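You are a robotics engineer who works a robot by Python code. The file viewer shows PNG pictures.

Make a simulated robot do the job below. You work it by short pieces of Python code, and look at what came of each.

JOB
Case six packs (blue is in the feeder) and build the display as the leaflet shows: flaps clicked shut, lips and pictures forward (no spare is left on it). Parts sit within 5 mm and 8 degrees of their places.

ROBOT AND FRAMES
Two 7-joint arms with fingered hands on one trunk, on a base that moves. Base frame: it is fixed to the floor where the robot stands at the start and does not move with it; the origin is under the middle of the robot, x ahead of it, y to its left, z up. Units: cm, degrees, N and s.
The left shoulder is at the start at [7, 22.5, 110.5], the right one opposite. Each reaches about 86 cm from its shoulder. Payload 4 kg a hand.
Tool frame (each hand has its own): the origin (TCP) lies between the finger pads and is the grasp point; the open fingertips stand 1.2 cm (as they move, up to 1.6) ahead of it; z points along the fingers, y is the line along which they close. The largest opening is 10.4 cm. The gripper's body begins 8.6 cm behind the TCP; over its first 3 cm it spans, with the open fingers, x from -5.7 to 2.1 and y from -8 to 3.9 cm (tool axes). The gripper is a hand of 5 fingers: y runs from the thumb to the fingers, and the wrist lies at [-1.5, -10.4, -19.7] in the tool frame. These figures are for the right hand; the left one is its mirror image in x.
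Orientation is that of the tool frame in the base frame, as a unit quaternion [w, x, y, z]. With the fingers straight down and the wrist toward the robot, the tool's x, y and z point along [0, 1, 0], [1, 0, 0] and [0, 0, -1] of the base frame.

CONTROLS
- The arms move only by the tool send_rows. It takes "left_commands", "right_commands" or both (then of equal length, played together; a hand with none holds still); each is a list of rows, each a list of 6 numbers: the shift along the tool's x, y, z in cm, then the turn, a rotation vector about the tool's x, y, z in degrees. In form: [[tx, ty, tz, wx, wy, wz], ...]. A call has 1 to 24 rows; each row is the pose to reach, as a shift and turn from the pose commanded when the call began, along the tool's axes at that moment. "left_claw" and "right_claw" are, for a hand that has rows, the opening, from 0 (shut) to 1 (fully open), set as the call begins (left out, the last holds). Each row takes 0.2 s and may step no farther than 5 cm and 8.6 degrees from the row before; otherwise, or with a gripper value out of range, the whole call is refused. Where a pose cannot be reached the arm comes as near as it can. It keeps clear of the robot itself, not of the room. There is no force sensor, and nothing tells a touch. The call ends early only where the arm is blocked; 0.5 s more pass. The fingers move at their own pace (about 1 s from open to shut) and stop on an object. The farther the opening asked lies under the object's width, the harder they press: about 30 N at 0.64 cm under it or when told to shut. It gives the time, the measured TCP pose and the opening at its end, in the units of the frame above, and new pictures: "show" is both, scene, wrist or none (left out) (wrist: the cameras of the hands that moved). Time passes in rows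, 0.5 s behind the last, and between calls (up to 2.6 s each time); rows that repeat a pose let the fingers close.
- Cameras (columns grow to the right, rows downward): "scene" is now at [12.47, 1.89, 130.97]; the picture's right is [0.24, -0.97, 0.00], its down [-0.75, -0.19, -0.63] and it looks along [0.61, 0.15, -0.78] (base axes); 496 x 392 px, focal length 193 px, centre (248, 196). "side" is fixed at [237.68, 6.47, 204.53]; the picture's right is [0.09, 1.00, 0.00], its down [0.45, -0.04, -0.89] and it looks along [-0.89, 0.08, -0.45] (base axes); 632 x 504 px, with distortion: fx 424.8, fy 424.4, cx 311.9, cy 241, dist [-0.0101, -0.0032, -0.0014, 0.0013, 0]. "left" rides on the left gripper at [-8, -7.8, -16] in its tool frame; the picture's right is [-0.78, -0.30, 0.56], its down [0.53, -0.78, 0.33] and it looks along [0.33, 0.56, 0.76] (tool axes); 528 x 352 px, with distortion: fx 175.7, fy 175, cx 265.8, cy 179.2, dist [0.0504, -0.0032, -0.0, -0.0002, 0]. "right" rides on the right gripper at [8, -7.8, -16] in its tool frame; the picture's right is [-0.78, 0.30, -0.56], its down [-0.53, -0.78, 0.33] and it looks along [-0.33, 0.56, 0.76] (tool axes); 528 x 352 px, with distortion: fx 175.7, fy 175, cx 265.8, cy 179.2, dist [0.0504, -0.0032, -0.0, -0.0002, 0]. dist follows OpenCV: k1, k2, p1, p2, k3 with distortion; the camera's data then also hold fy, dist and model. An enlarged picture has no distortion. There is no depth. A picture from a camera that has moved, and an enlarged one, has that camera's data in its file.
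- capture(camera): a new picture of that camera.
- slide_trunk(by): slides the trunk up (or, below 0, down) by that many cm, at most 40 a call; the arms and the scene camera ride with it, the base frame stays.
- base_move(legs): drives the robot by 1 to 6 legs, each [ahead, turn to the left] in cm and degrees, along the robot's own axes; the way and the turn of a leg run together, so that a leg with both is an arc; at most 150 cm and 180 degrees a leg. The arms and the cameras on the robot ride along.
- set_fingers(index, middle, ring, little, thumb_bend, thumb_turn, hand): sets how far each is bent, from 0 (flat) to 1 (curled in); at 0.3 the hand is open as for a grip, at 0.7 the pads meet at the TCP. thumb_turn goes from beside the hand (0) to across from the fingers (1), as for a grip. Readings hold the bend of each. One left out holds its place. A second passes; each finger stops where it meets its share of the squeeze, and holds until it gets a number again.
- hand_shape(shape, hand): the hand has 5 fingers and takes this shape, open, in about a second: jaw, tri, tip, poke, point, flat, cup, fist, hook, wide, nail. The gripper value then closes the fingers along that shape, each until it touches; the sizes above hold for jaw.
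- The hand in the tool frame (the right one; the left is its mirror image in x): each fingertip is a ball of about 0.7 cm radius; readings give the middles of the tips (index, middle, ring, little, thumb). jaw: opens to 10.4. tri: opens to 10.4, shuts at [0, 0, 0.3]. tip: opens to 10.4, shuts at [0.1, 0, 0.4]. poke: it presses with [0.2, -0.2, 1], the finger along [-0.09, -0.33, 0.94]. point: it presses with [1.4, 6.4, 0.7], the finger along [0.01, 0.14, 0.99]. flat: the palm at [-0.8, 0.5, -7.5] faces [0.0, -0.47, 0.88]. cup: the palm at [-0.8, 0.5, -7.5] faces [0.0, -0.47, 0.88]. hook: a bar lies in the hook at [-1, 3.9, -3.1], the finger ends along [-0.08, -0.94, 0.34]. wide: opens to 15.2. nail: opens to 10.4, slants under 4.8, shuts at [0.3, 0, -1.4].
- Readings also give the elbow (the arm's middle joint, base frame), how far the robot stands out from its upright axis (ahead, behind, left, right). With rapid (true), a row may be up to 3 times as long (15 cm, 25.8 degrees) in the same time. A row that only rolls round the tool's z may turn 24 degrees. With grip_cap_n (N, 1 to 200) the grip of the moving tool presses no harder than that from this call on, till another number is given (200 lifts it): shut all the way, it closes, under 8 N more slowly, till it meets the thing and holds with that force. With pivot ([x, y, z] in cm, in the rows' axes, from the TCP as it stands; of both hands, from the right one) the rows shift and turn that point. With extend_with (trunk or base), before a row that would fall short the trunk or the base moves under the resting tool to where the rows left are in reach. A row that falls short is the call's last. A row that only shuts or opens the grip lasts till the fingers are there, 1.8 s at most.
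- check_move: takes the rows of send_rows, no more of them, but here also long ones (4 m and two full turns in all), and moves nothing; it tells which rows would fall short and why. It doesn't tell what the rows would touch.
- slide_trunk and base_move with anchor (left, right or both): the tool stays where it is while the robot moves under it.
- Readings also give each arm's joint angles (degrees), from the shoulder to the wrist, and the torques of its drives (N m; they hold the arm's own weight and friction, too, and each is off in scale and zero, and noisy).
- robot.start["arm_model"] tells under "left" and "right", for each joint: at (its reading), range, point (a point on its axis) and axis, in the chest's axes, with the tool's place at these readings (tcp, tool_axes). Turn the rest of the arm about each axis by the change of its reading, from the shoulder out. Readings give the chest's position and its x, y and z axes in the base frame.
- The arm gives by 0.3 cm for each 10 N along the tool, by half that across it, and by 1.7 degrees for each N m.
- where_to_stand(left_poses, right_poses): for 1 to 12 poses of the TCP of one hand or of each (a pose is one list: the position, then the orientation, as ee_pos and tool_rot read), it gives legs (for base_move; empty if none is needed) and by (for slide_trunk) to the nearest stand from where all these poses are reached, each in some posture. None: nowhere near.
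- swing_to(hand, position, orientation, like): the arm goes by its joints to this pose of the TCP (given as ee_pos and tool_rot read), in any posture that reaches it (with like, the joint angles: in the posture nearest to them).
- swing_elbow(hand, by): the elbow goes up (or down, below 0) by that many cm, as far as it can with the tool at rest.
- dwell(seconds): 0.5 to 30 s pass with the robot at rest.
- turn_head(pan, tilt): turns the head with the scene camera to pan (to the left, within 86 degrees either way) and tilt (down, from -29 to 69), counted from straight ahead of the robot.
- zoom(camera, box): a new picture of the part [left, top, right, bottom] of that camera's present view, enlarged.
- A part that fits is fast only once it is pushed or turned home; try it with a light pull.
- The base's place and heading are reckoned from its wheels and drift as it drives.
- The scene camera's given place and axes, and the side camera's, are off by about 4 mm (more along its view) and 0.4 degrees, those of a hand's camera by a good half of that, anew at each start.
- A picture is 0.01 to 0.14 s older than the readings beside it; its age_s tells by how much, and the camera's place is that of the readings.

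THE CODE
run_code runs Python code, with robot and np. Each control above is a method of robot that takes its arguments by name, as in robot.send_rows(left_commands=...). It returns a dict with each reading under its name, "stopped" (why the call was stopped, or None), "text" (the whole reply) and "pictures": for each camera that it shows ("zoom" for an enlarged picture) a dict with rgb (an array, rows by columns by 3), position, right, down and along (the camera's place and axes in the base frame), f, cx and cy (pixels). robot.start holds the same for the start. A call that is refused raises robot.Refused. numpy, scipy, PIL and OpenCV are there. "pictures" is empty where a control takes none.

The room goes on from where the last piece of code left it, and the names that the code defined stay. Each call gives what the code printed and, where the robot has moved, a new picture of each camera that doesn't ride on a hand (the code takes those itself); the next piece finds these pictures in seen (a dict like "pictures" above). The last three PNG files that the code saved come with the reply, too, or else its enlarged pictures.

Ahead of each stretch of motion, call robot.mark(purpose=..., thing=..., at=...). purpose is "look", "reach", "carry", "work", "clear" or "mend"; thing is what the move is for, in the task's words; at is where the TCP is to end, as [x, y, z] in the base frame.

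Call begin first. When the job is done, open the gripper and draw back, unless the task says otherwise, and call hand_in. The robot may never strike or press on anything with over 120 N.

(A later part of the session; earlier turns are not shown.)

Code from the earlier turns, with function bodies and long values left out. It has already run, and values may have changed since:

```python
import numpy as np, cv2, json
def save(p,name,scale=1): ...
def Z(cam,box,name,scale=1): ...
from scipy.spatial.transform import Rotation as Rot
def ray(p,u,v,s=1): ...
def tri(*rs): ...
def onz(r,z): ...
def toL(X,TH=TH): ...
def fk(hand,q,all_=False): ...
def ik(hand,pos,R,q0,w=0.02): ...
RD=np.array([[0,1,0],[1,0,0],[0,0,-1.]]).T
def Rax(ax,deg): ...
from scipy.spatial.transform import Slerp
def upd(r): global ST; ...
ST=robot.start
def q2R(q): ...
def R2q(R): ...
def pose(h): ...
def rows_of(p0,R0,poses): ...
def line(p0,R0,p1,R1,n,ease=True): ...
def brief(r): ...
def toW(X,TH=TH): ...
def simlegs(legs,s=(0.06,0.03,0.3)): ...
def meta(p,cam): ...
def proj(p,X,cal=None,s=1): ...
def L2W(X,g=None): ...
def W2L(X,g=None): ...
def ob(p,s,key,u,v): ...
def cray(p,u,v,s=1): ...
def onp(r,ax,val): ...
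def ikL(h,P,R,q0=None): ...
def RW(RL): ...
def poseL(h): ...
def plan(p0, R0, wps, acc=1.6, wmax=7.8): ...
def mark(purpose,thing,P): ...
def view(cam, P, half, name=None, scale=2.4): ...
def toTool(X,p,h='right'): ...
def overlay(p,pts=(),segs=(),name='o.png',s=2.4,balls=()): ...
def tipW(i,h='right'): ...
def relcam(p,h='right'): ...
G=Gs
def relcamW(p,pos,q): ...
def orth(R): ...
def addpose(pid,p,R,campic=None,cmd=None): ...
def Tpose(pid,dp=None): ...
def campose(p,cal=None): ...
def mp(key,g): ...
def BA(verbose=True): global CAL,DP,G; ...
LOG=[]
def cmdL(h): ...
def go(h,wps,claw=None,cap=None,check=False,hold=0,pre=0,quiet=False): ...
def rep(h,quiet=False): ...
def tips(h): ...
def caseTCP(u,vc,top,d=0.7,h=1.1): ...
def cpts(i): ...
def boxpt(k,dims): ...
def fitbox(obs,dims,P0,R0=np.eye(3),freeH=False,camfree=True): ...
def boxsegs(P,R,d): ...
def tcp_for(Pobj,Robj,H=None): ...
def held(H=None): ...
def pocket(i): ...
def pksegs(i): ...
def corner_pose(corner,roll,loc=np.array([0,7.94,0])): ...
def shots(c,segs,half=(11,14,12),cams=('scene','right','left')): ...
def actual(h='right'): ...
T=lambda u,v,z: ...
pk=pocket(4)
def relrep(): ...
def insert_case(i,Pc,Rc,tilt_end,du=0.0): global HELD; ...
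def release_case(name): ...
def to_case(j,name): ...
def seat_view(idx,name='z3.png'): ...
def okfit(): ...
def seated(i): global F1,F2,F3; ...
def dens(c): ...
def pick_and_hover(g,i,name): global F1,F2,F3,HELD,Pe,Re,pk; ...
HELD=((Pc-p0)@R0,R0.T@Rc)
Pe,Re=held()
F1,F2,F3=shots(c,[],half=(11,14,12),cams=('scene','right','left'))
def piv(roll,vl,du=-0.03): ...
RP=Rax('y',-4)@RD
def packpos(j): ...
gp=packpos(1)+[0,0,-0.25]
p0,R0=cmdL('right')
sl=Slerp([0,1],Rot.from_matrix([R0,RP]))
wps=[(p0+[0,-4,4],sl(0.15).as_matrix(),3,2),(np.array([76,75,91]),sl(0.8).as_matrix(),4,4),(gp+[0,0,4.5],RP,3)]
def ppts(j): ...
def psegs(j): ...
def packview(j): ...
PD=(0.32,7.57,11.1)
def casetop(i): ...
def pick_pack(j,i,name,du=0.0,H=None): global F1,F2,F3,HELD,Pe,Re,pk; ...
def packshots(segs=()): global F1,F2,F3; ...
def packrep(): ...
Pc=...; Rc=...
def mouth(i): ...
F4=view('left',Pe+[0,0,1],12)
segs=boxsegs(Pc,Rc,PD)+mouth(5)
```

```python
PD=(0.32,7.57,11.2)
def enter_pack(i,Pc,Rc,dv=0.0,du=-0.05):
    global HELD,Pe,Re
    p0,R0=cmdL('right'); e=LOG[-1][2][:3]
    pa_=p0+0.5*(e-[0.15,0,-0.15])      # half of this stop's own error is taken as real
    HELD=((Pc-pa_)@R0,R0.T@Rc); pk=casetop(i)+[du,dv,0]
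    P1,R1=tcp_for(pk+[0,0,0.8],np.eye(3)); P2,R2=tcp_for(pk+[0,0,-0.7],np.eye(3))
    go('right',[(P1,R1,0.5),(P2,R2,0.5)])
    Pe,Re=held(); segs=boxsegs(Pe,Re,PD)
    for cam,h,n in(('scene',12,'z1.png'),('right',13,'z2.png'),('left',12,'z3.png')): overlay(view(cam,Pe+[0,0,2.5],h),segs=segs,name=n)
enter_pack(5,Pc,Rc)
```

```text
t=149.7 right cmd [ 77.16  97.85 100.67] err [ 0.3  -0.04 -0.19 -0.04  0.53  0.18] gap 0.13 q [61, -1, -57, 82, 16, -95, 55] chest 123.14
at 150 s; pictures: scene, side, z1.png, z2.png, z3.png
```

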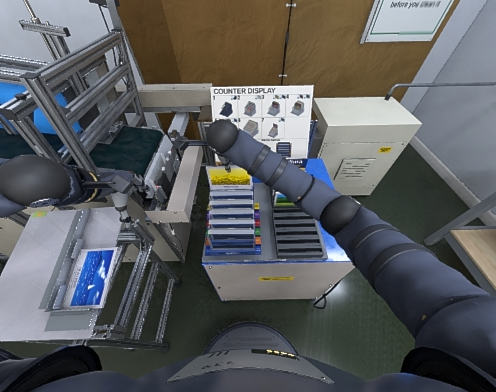

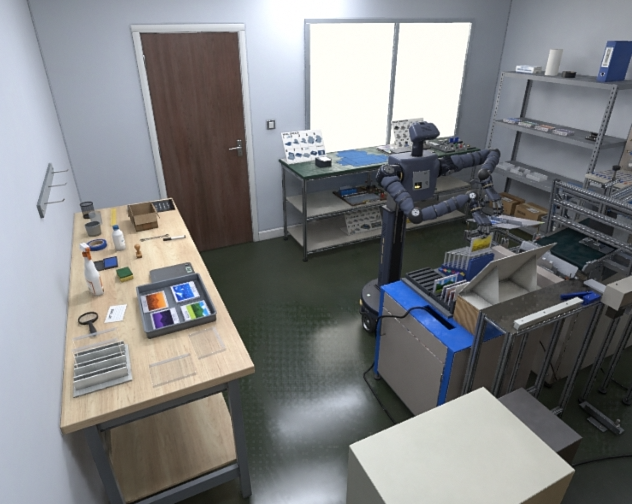

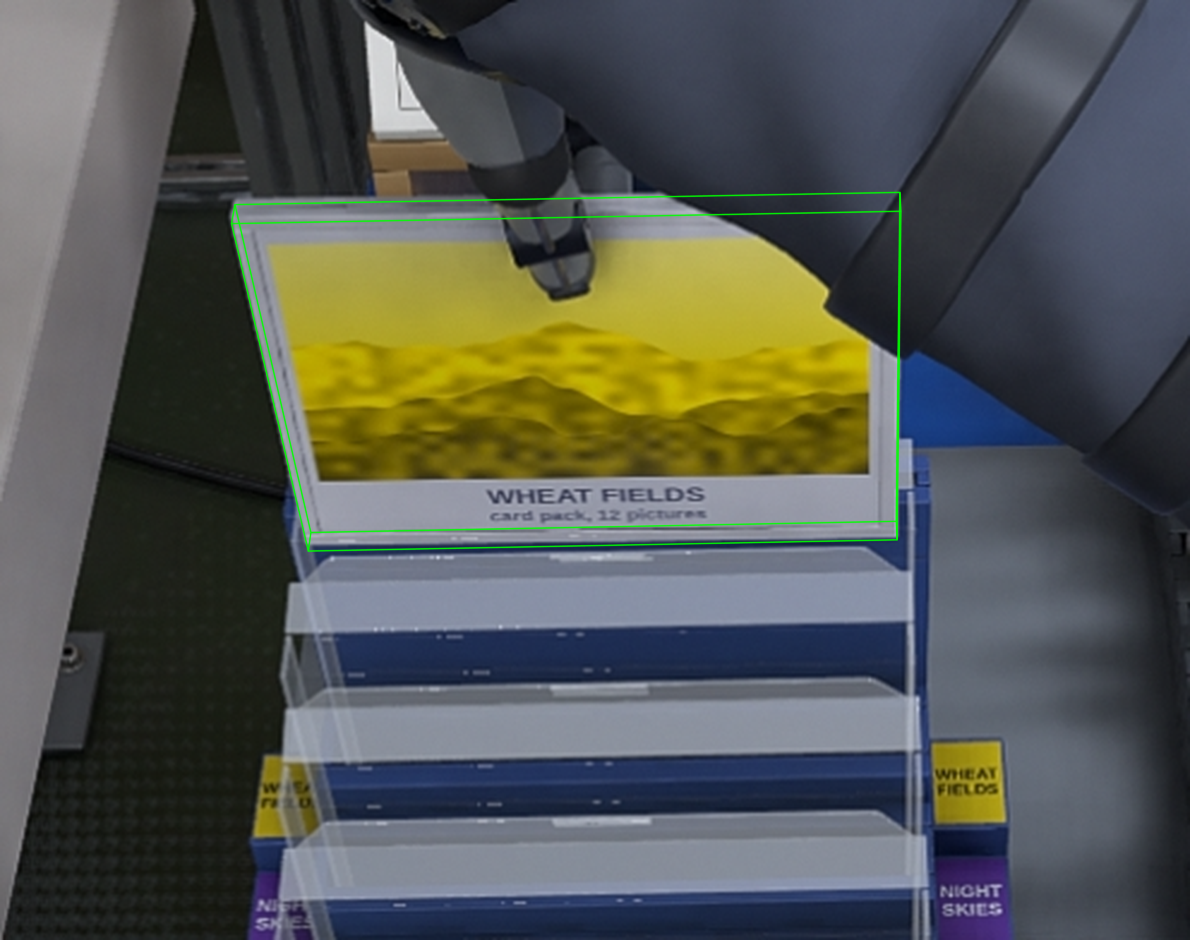

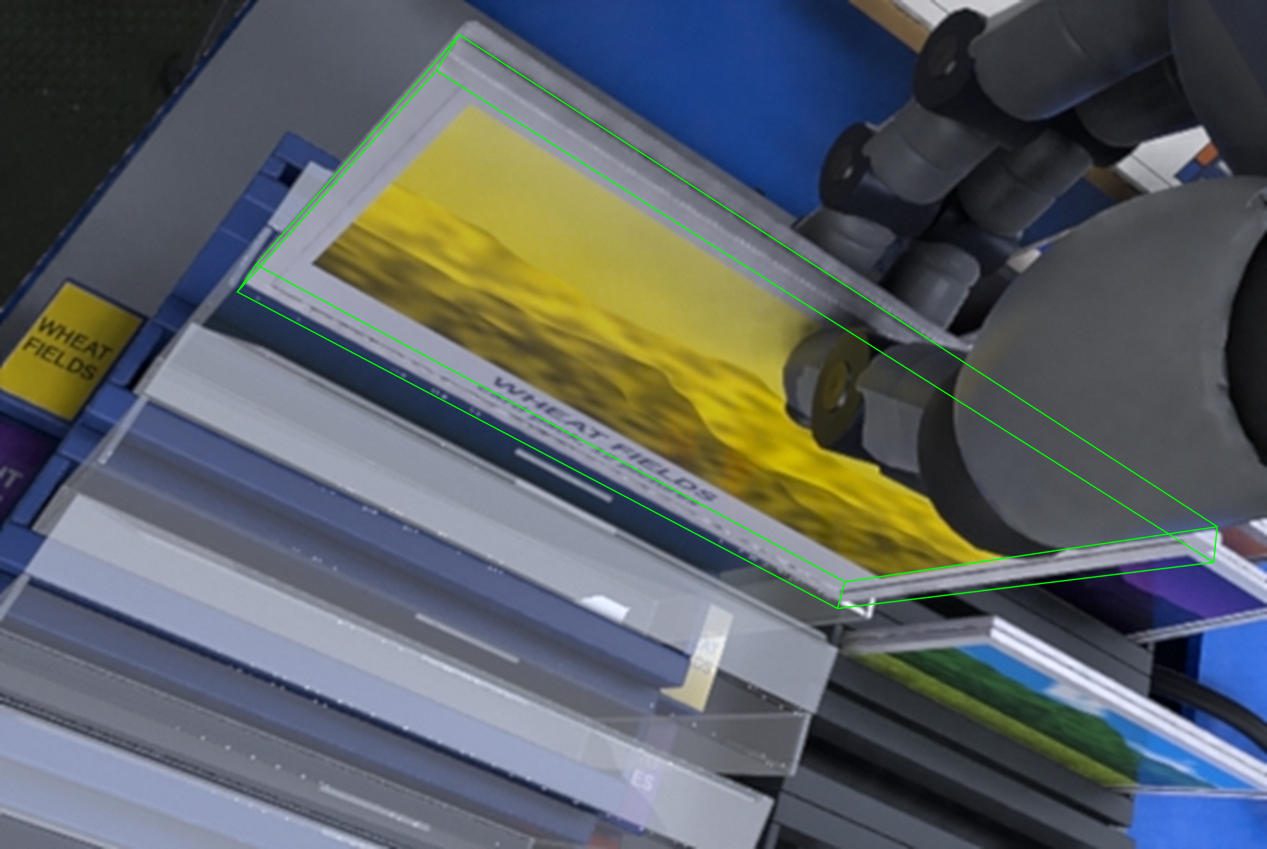

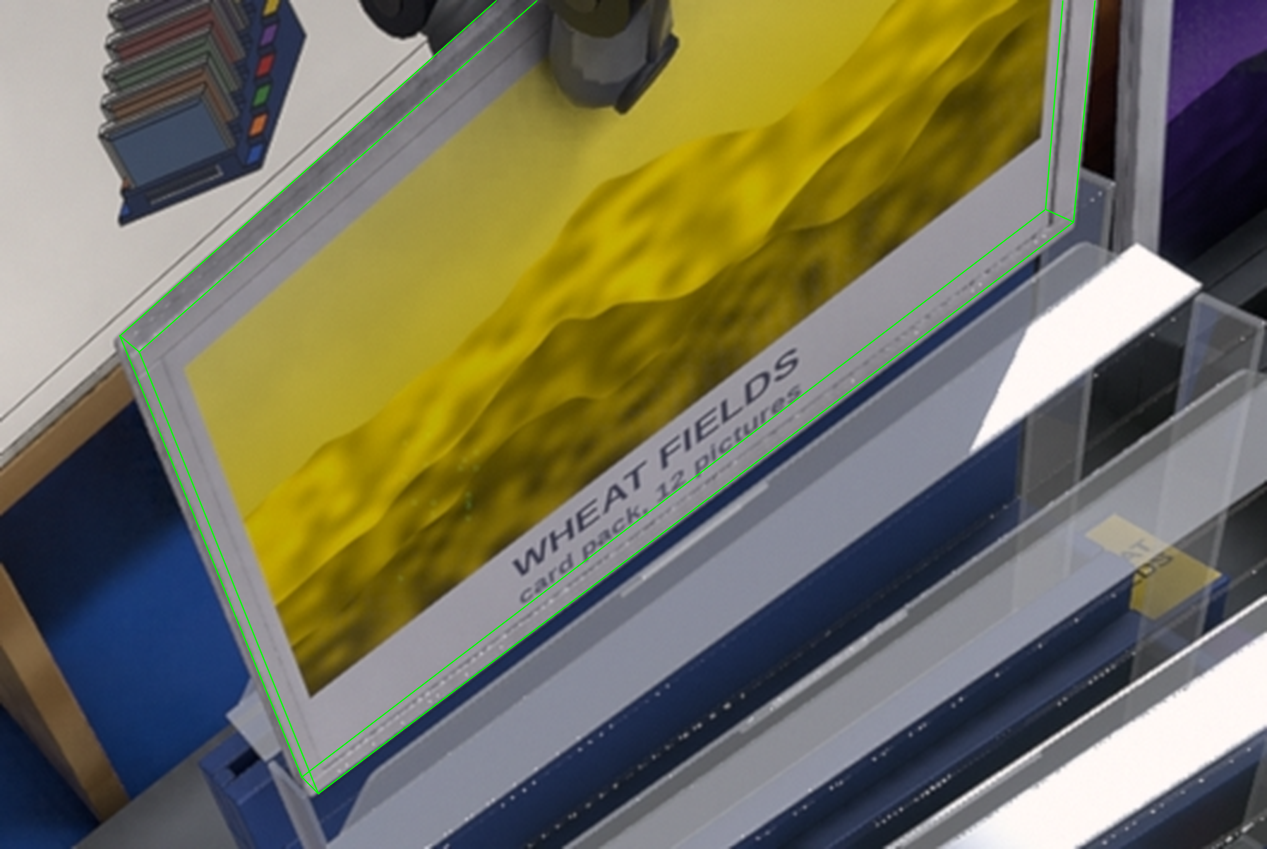

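```python
def lower_pack(i,name,du=-0.1):
    global Pe
    p0,R0=cmdL('right'); Pe,Re=held(); dz=(casetop(i)[2]+2.2-PD[2])-Pe[2]
    p1=p0+[du,0,dz]
    go('right',[(p1,R0,1.3)])
    if LOG[-1][2][2]>0.15: print('load!'); return False
    mark('clear',name,p1+[0,0,3])
    go('right',[(p1+[0,0,2.5],R0,1.0)],claw=0.115,pre=3)
    return True
def standshots():
    seat_view(range(6),'z1.png'); view('right',casetop(3)+[0,0,0],12,'z2.png'); view('side',casetop(3)+[0,0,-2],12,'z3.png',2)
lower_pack(5,'yellow pack'); standshots()
```

```text
t=151.6 right cmd [77.06 97.85 92.37] err [ 0.05 -0.22 -0.16 -0.04  0.53  0.18] gap 0.04 q [54, 0, -62, 80, 12, -86, 59] chest 123.22
t=153.8 right cmd [77.06 97.85 94.87] err [0.08 0.02 0.03 0.03 0.43 0.02] gap 1.04 q [56, 0, -61, 81, 13, -89, 58] chest 123.22
at 154 s; pictures: scene, side, z1.png, z2.png, z3.png
```

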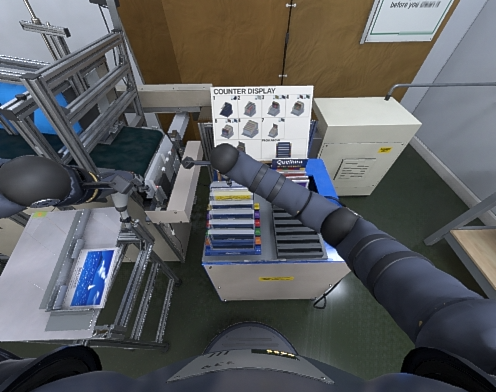

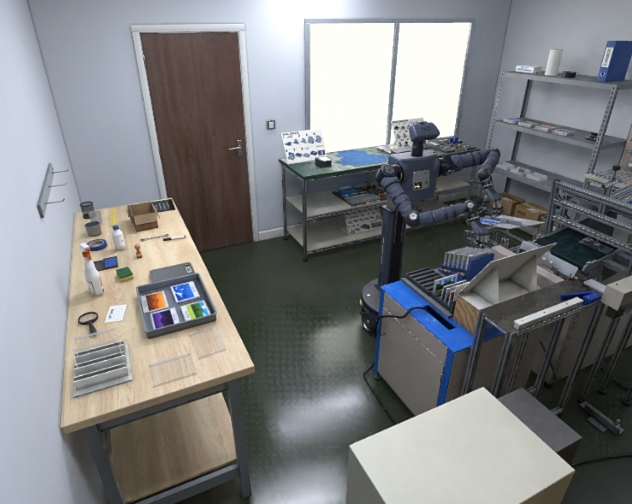

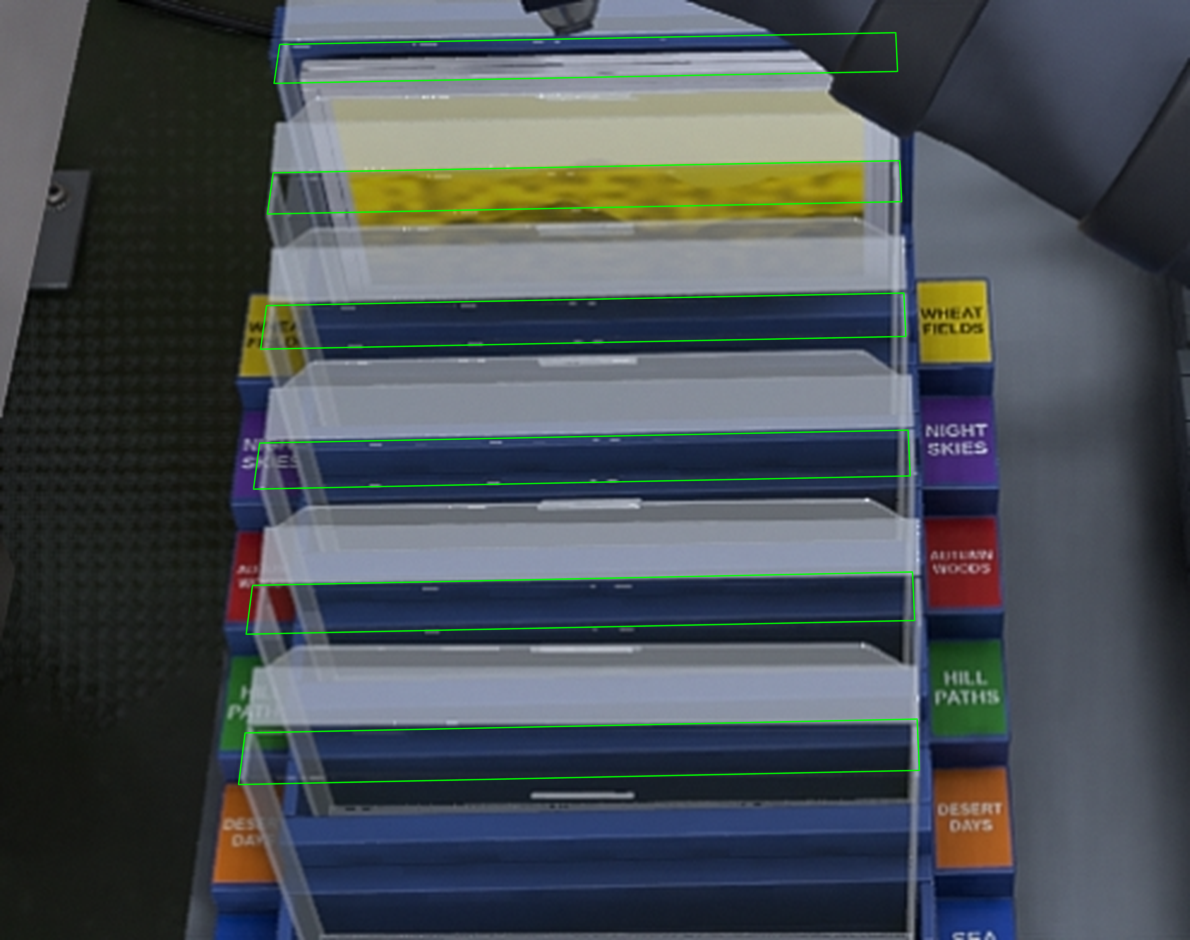

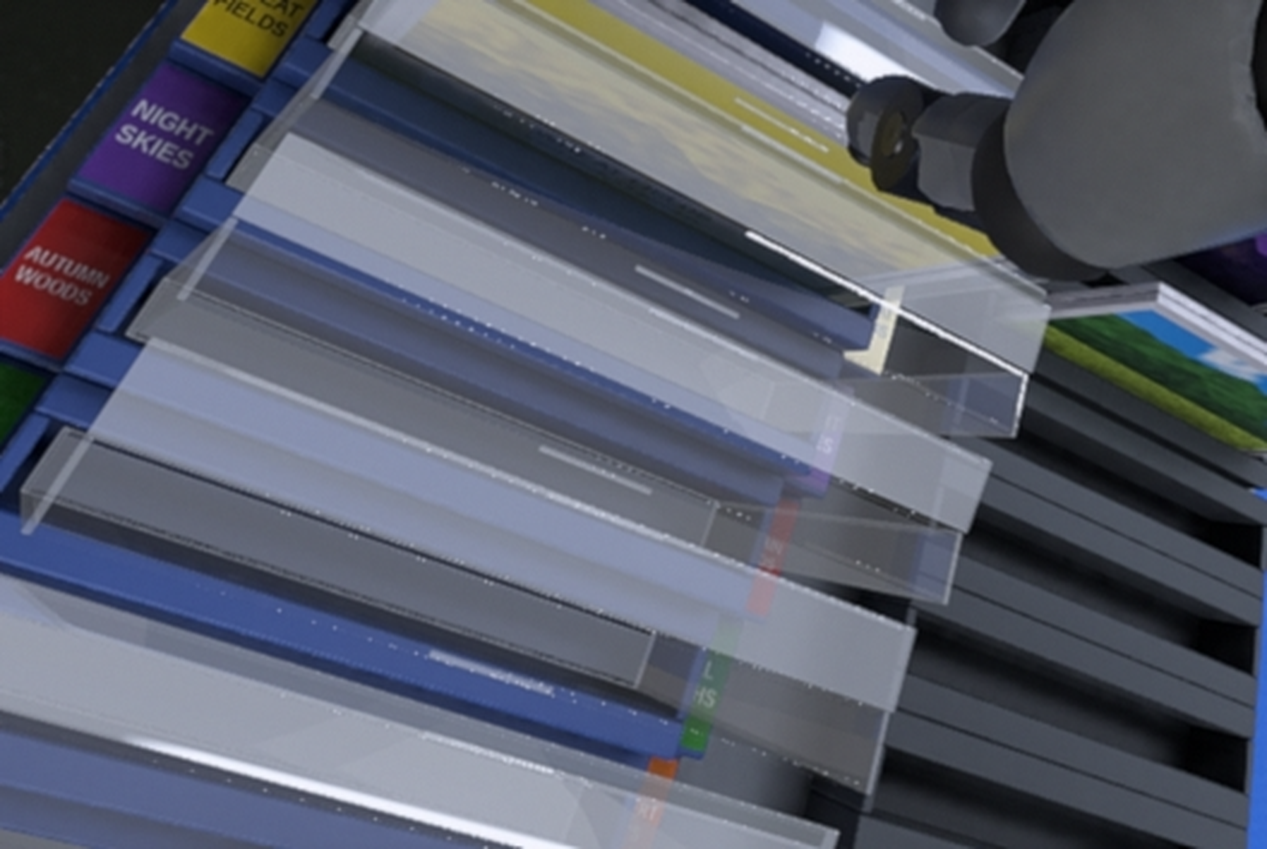

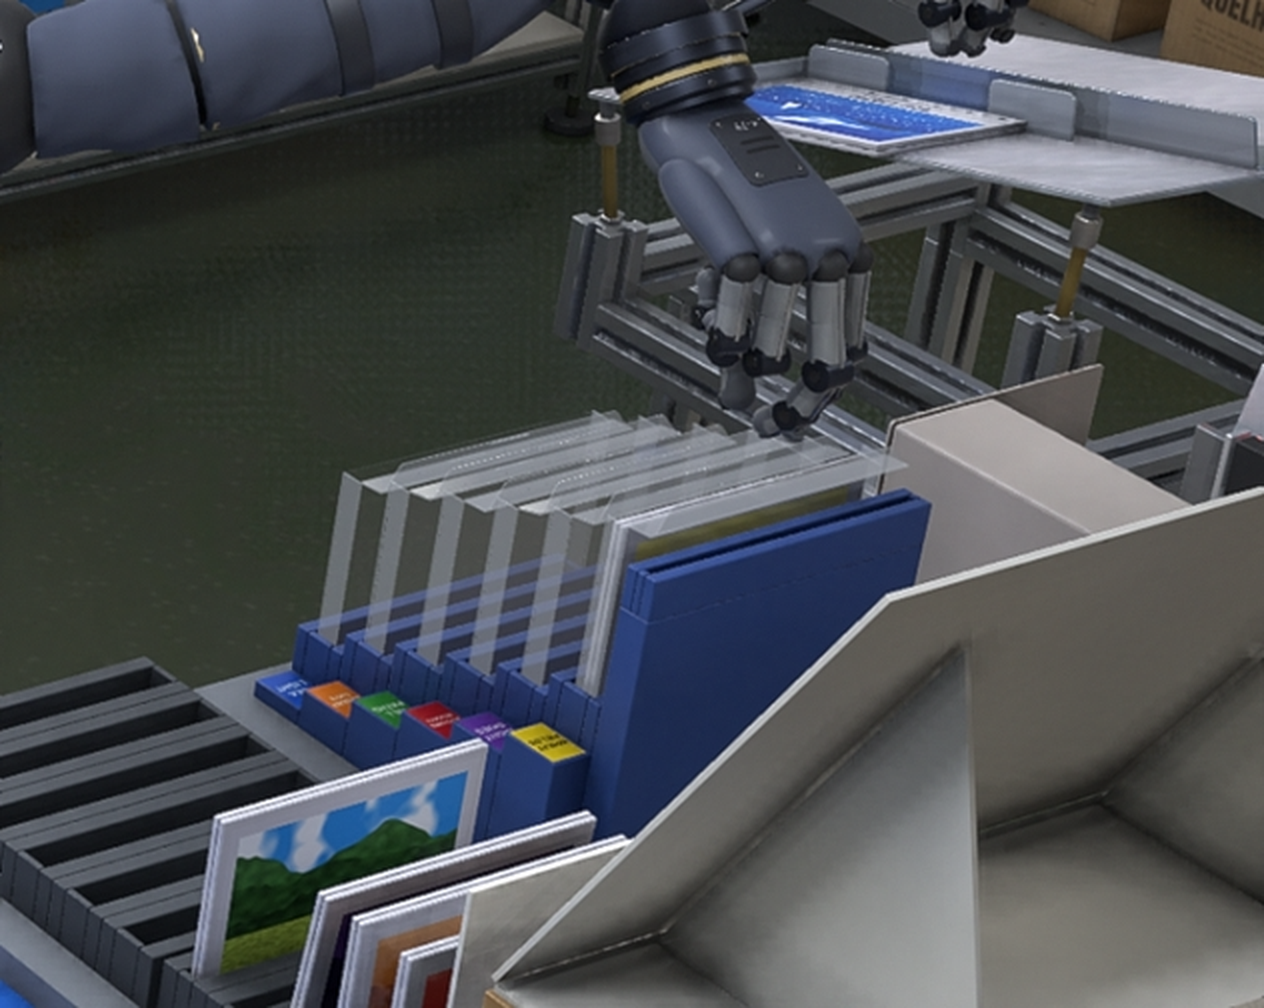

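```python
import inspect
segs=sum([psegs(k) for k in (0,2,3,4)],[])
pS=view('side',packpos(2)+[0,0,-3],12); overlay(pS,segs=segs,name='z1.png',s=2)
pC=view('scene',packpos(2)+[0,0,-3],14); overlay(pC,segs=segs,name='z2.png')
pR=view('right',packpos(2)+[0,0,-3],14); overlay(pR,segs=segs,name='z3.png')
```

```text
at 154 s; pictures: z1.png, z2.png, z3.png
```

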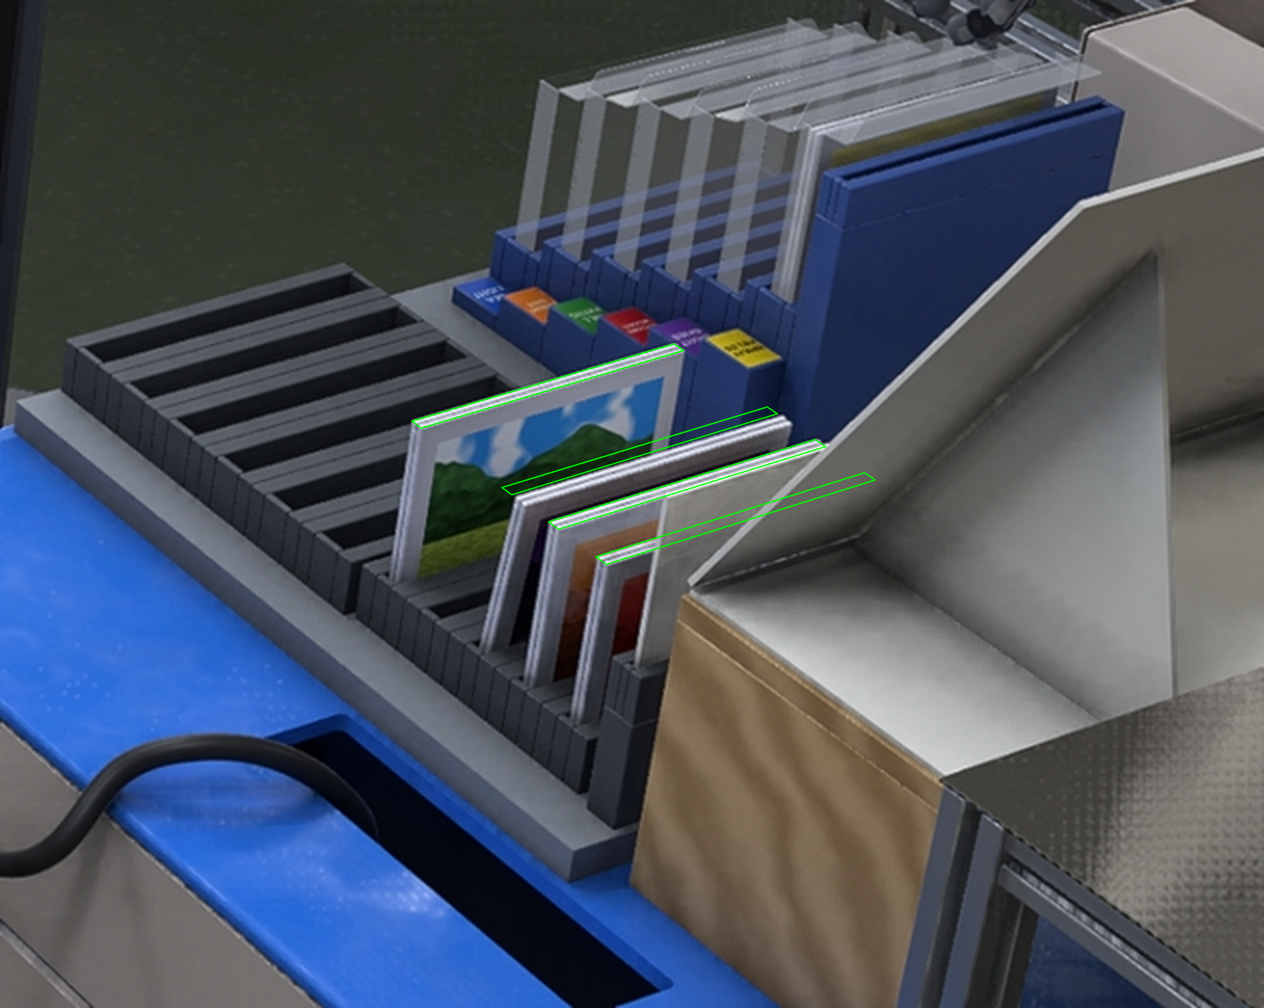

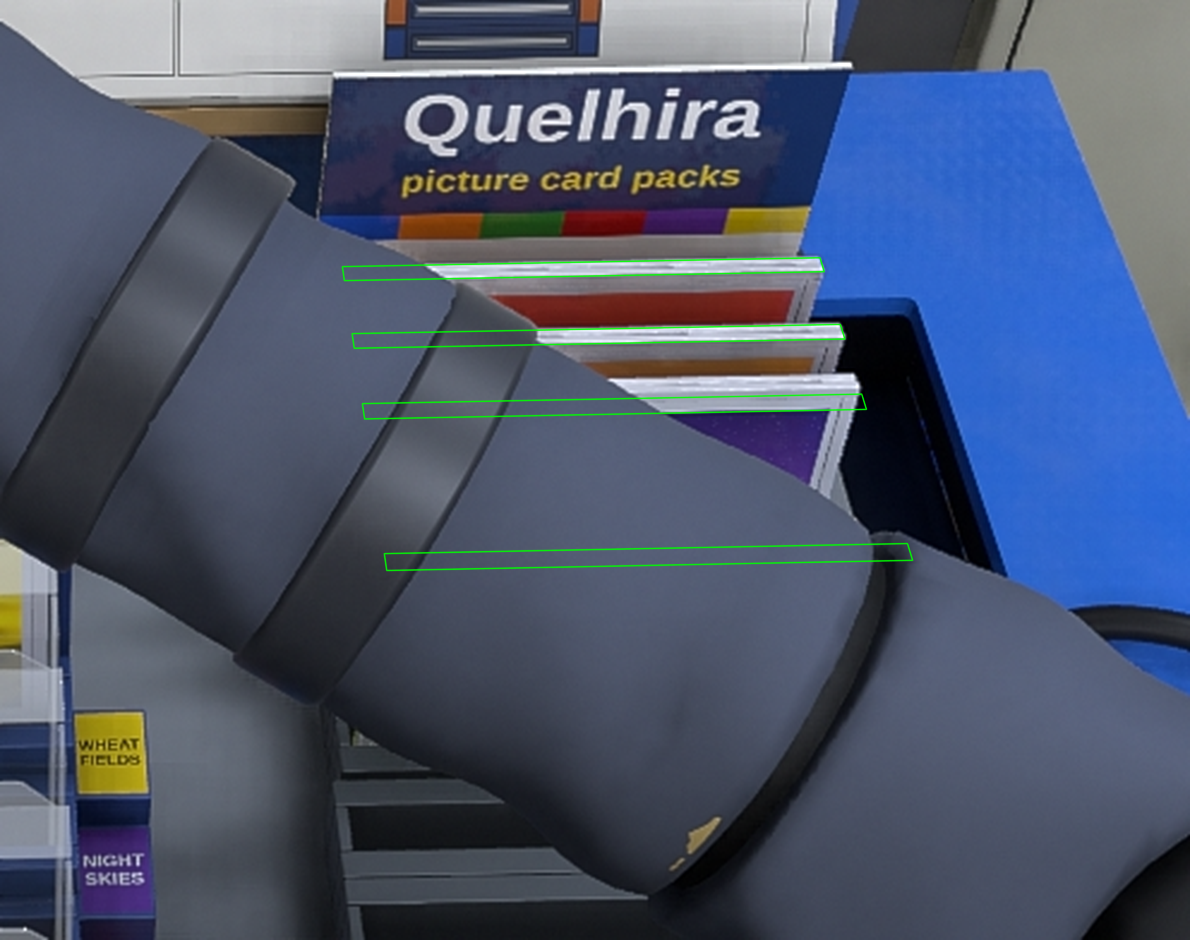

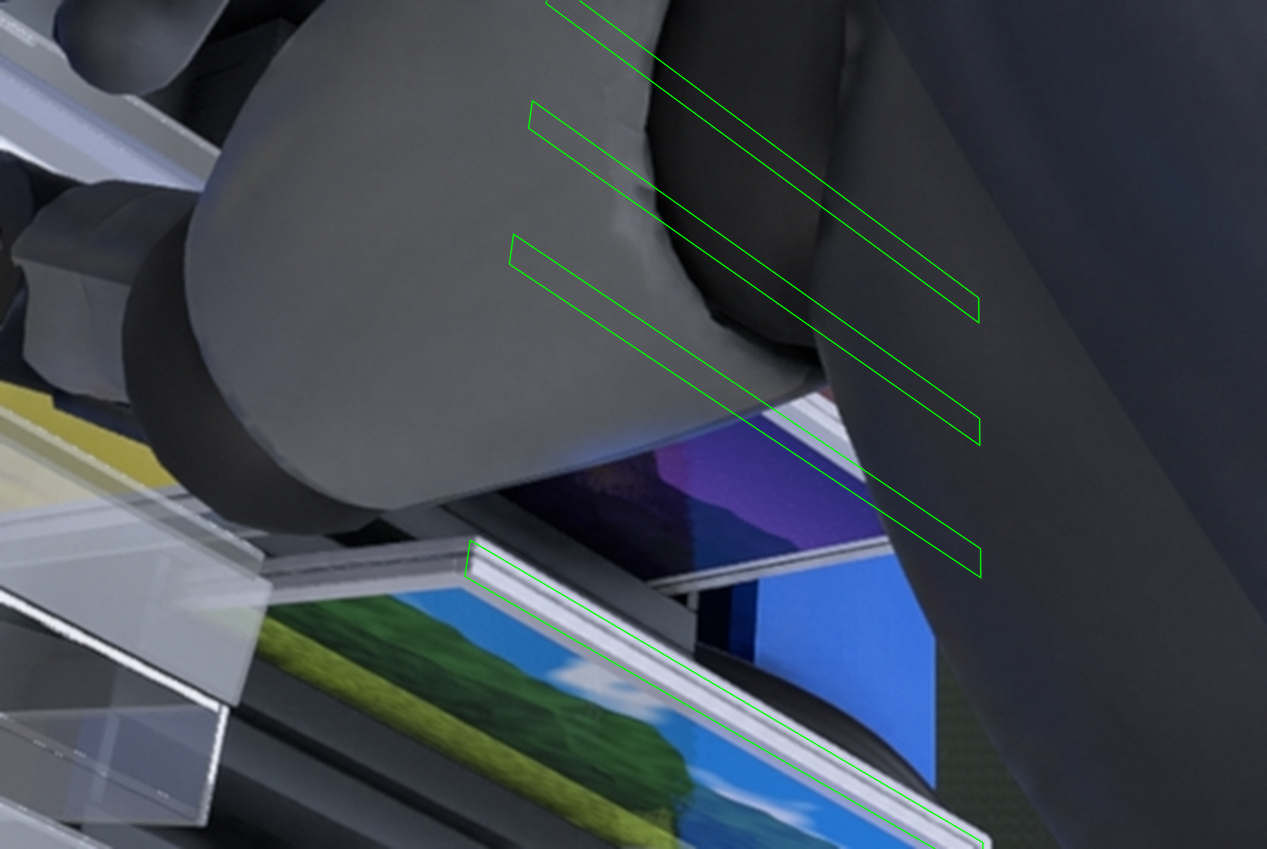

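```python
print(onp(cray(pS,517,499,2),2,82.87),onp(cray(pS,788,421,2),2,82.87),onp(cray(pC,858,381,2.4),2,82.87))
gp=packpos(2)+[0.55,0,0]
mark('reach','purple pack',gp)
wps=[(np.array([82.5,85,95.2]),RP,4,3),(gp+[0,0,6.5],RP,4,3),(gp+[0,0,1.35],RP,1.5)]
if go('right',wps,check=True): go('right',wps,claw=0.125)
packview(2)
print(tips('right')[[0,1,4]])
```

```text
[87.48 64.94 82.87] [87.78 80.11 82.87] [87.62 64.94 82.87]
13 rows; every row is in reach
t=156.9 right cmd [87.31 72.54 84.22] err [ 0.25  0.2  -0.11 -0.25  0.18 -0.16] gap 1.05 q [50, 22, -51, 64, 26, -55, 35] chest 123.24
[[88.65 73.47 83.98]
 [88.72 71.57 83.92]
 [85.95 72.58 83.83]]
at 157 s; pictures: scene, side, z1.png, z2.png
```

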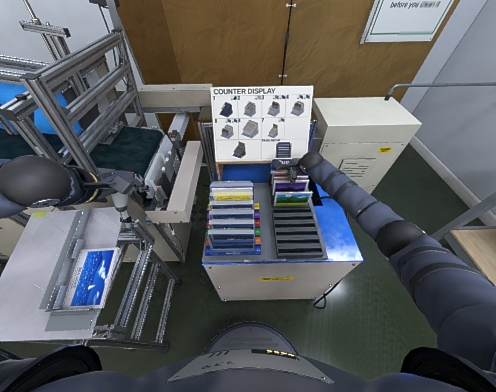

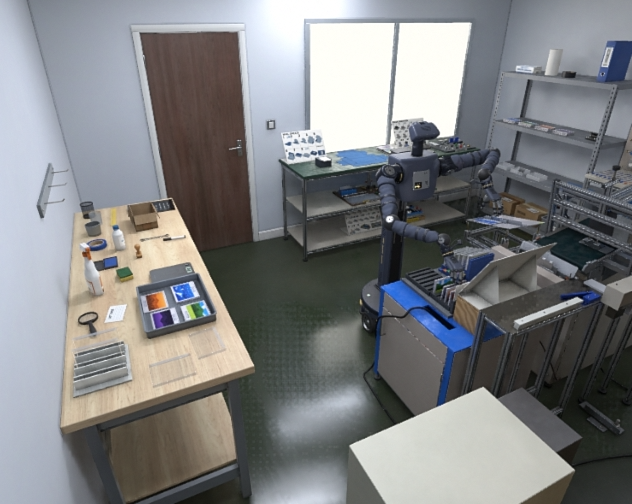

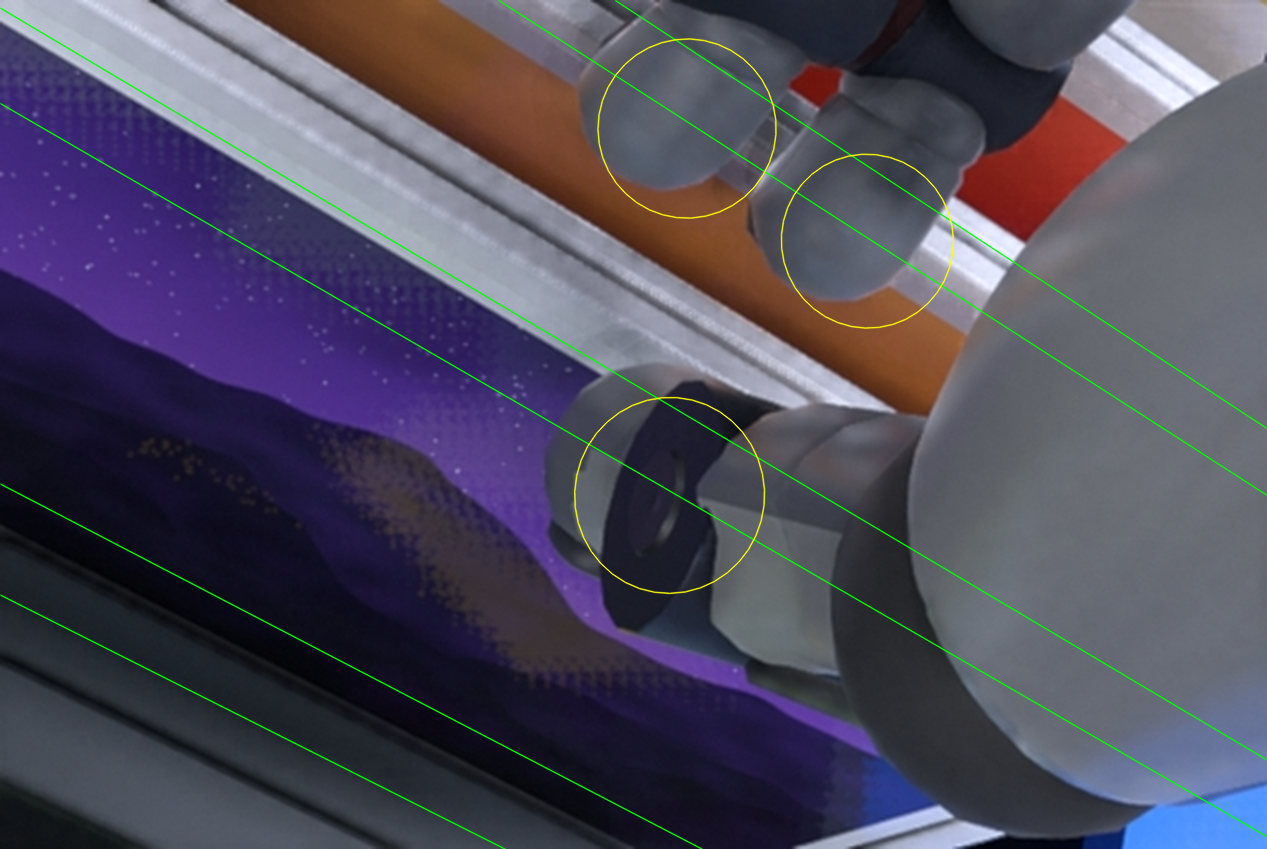

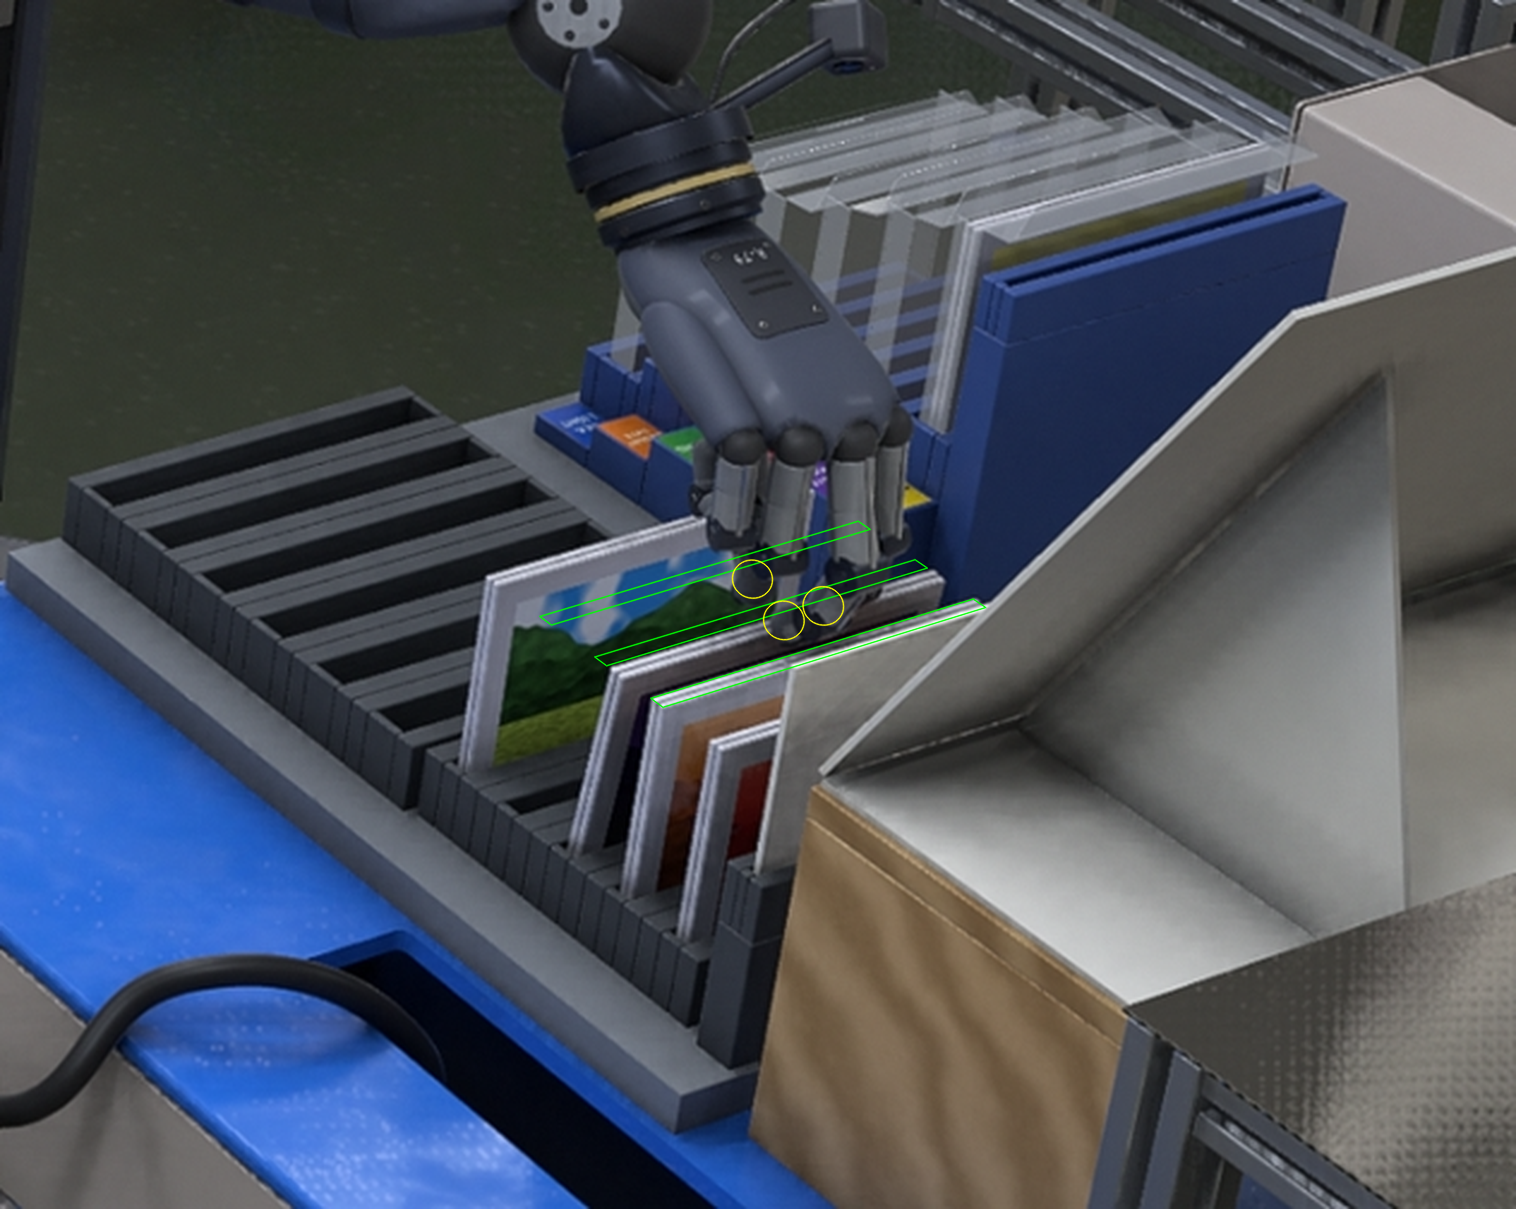

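```python
gp=packpos(2)+[0.55,0,-0.33]
H=((packpos(2)+[0.4,0,-PD[2]]-gp)@RP,RP.T)
pick_pack(2,4,'purple pack',du=0.55,H=H)
```

```text
t=159.7 right cmd [87.31 72.54 82.54] err [ 0.13 -0.01  0.02 -0.28  0.02 -0.25] gap 0.01 q [49, 21, -51, 62, 26, -53, 34] chest 123.23
[[0.97, 0.82, 0.42], [-0.89, 0.77, 0.4], [-0.04, -0.87, 0.43]]
[ 73.92  97.79 102.43]
18 rows; every row is in reach
t=163.9 right cmd [ 73.92  97.79 102.43] err [-0.08  0.16 -0.22 -0.28  0.02 -0.25] gap 0.01 q [64, 3, -63, 92, 22, -99, 64] chest 123.21
[[0.9, 0.51, 0.32], [-0.89, 0.53, 0.23], [-0.03, -0.17, 0.08]]
at 164 s; pictures: scene, side, z1.png, z2.png, z3.png
```

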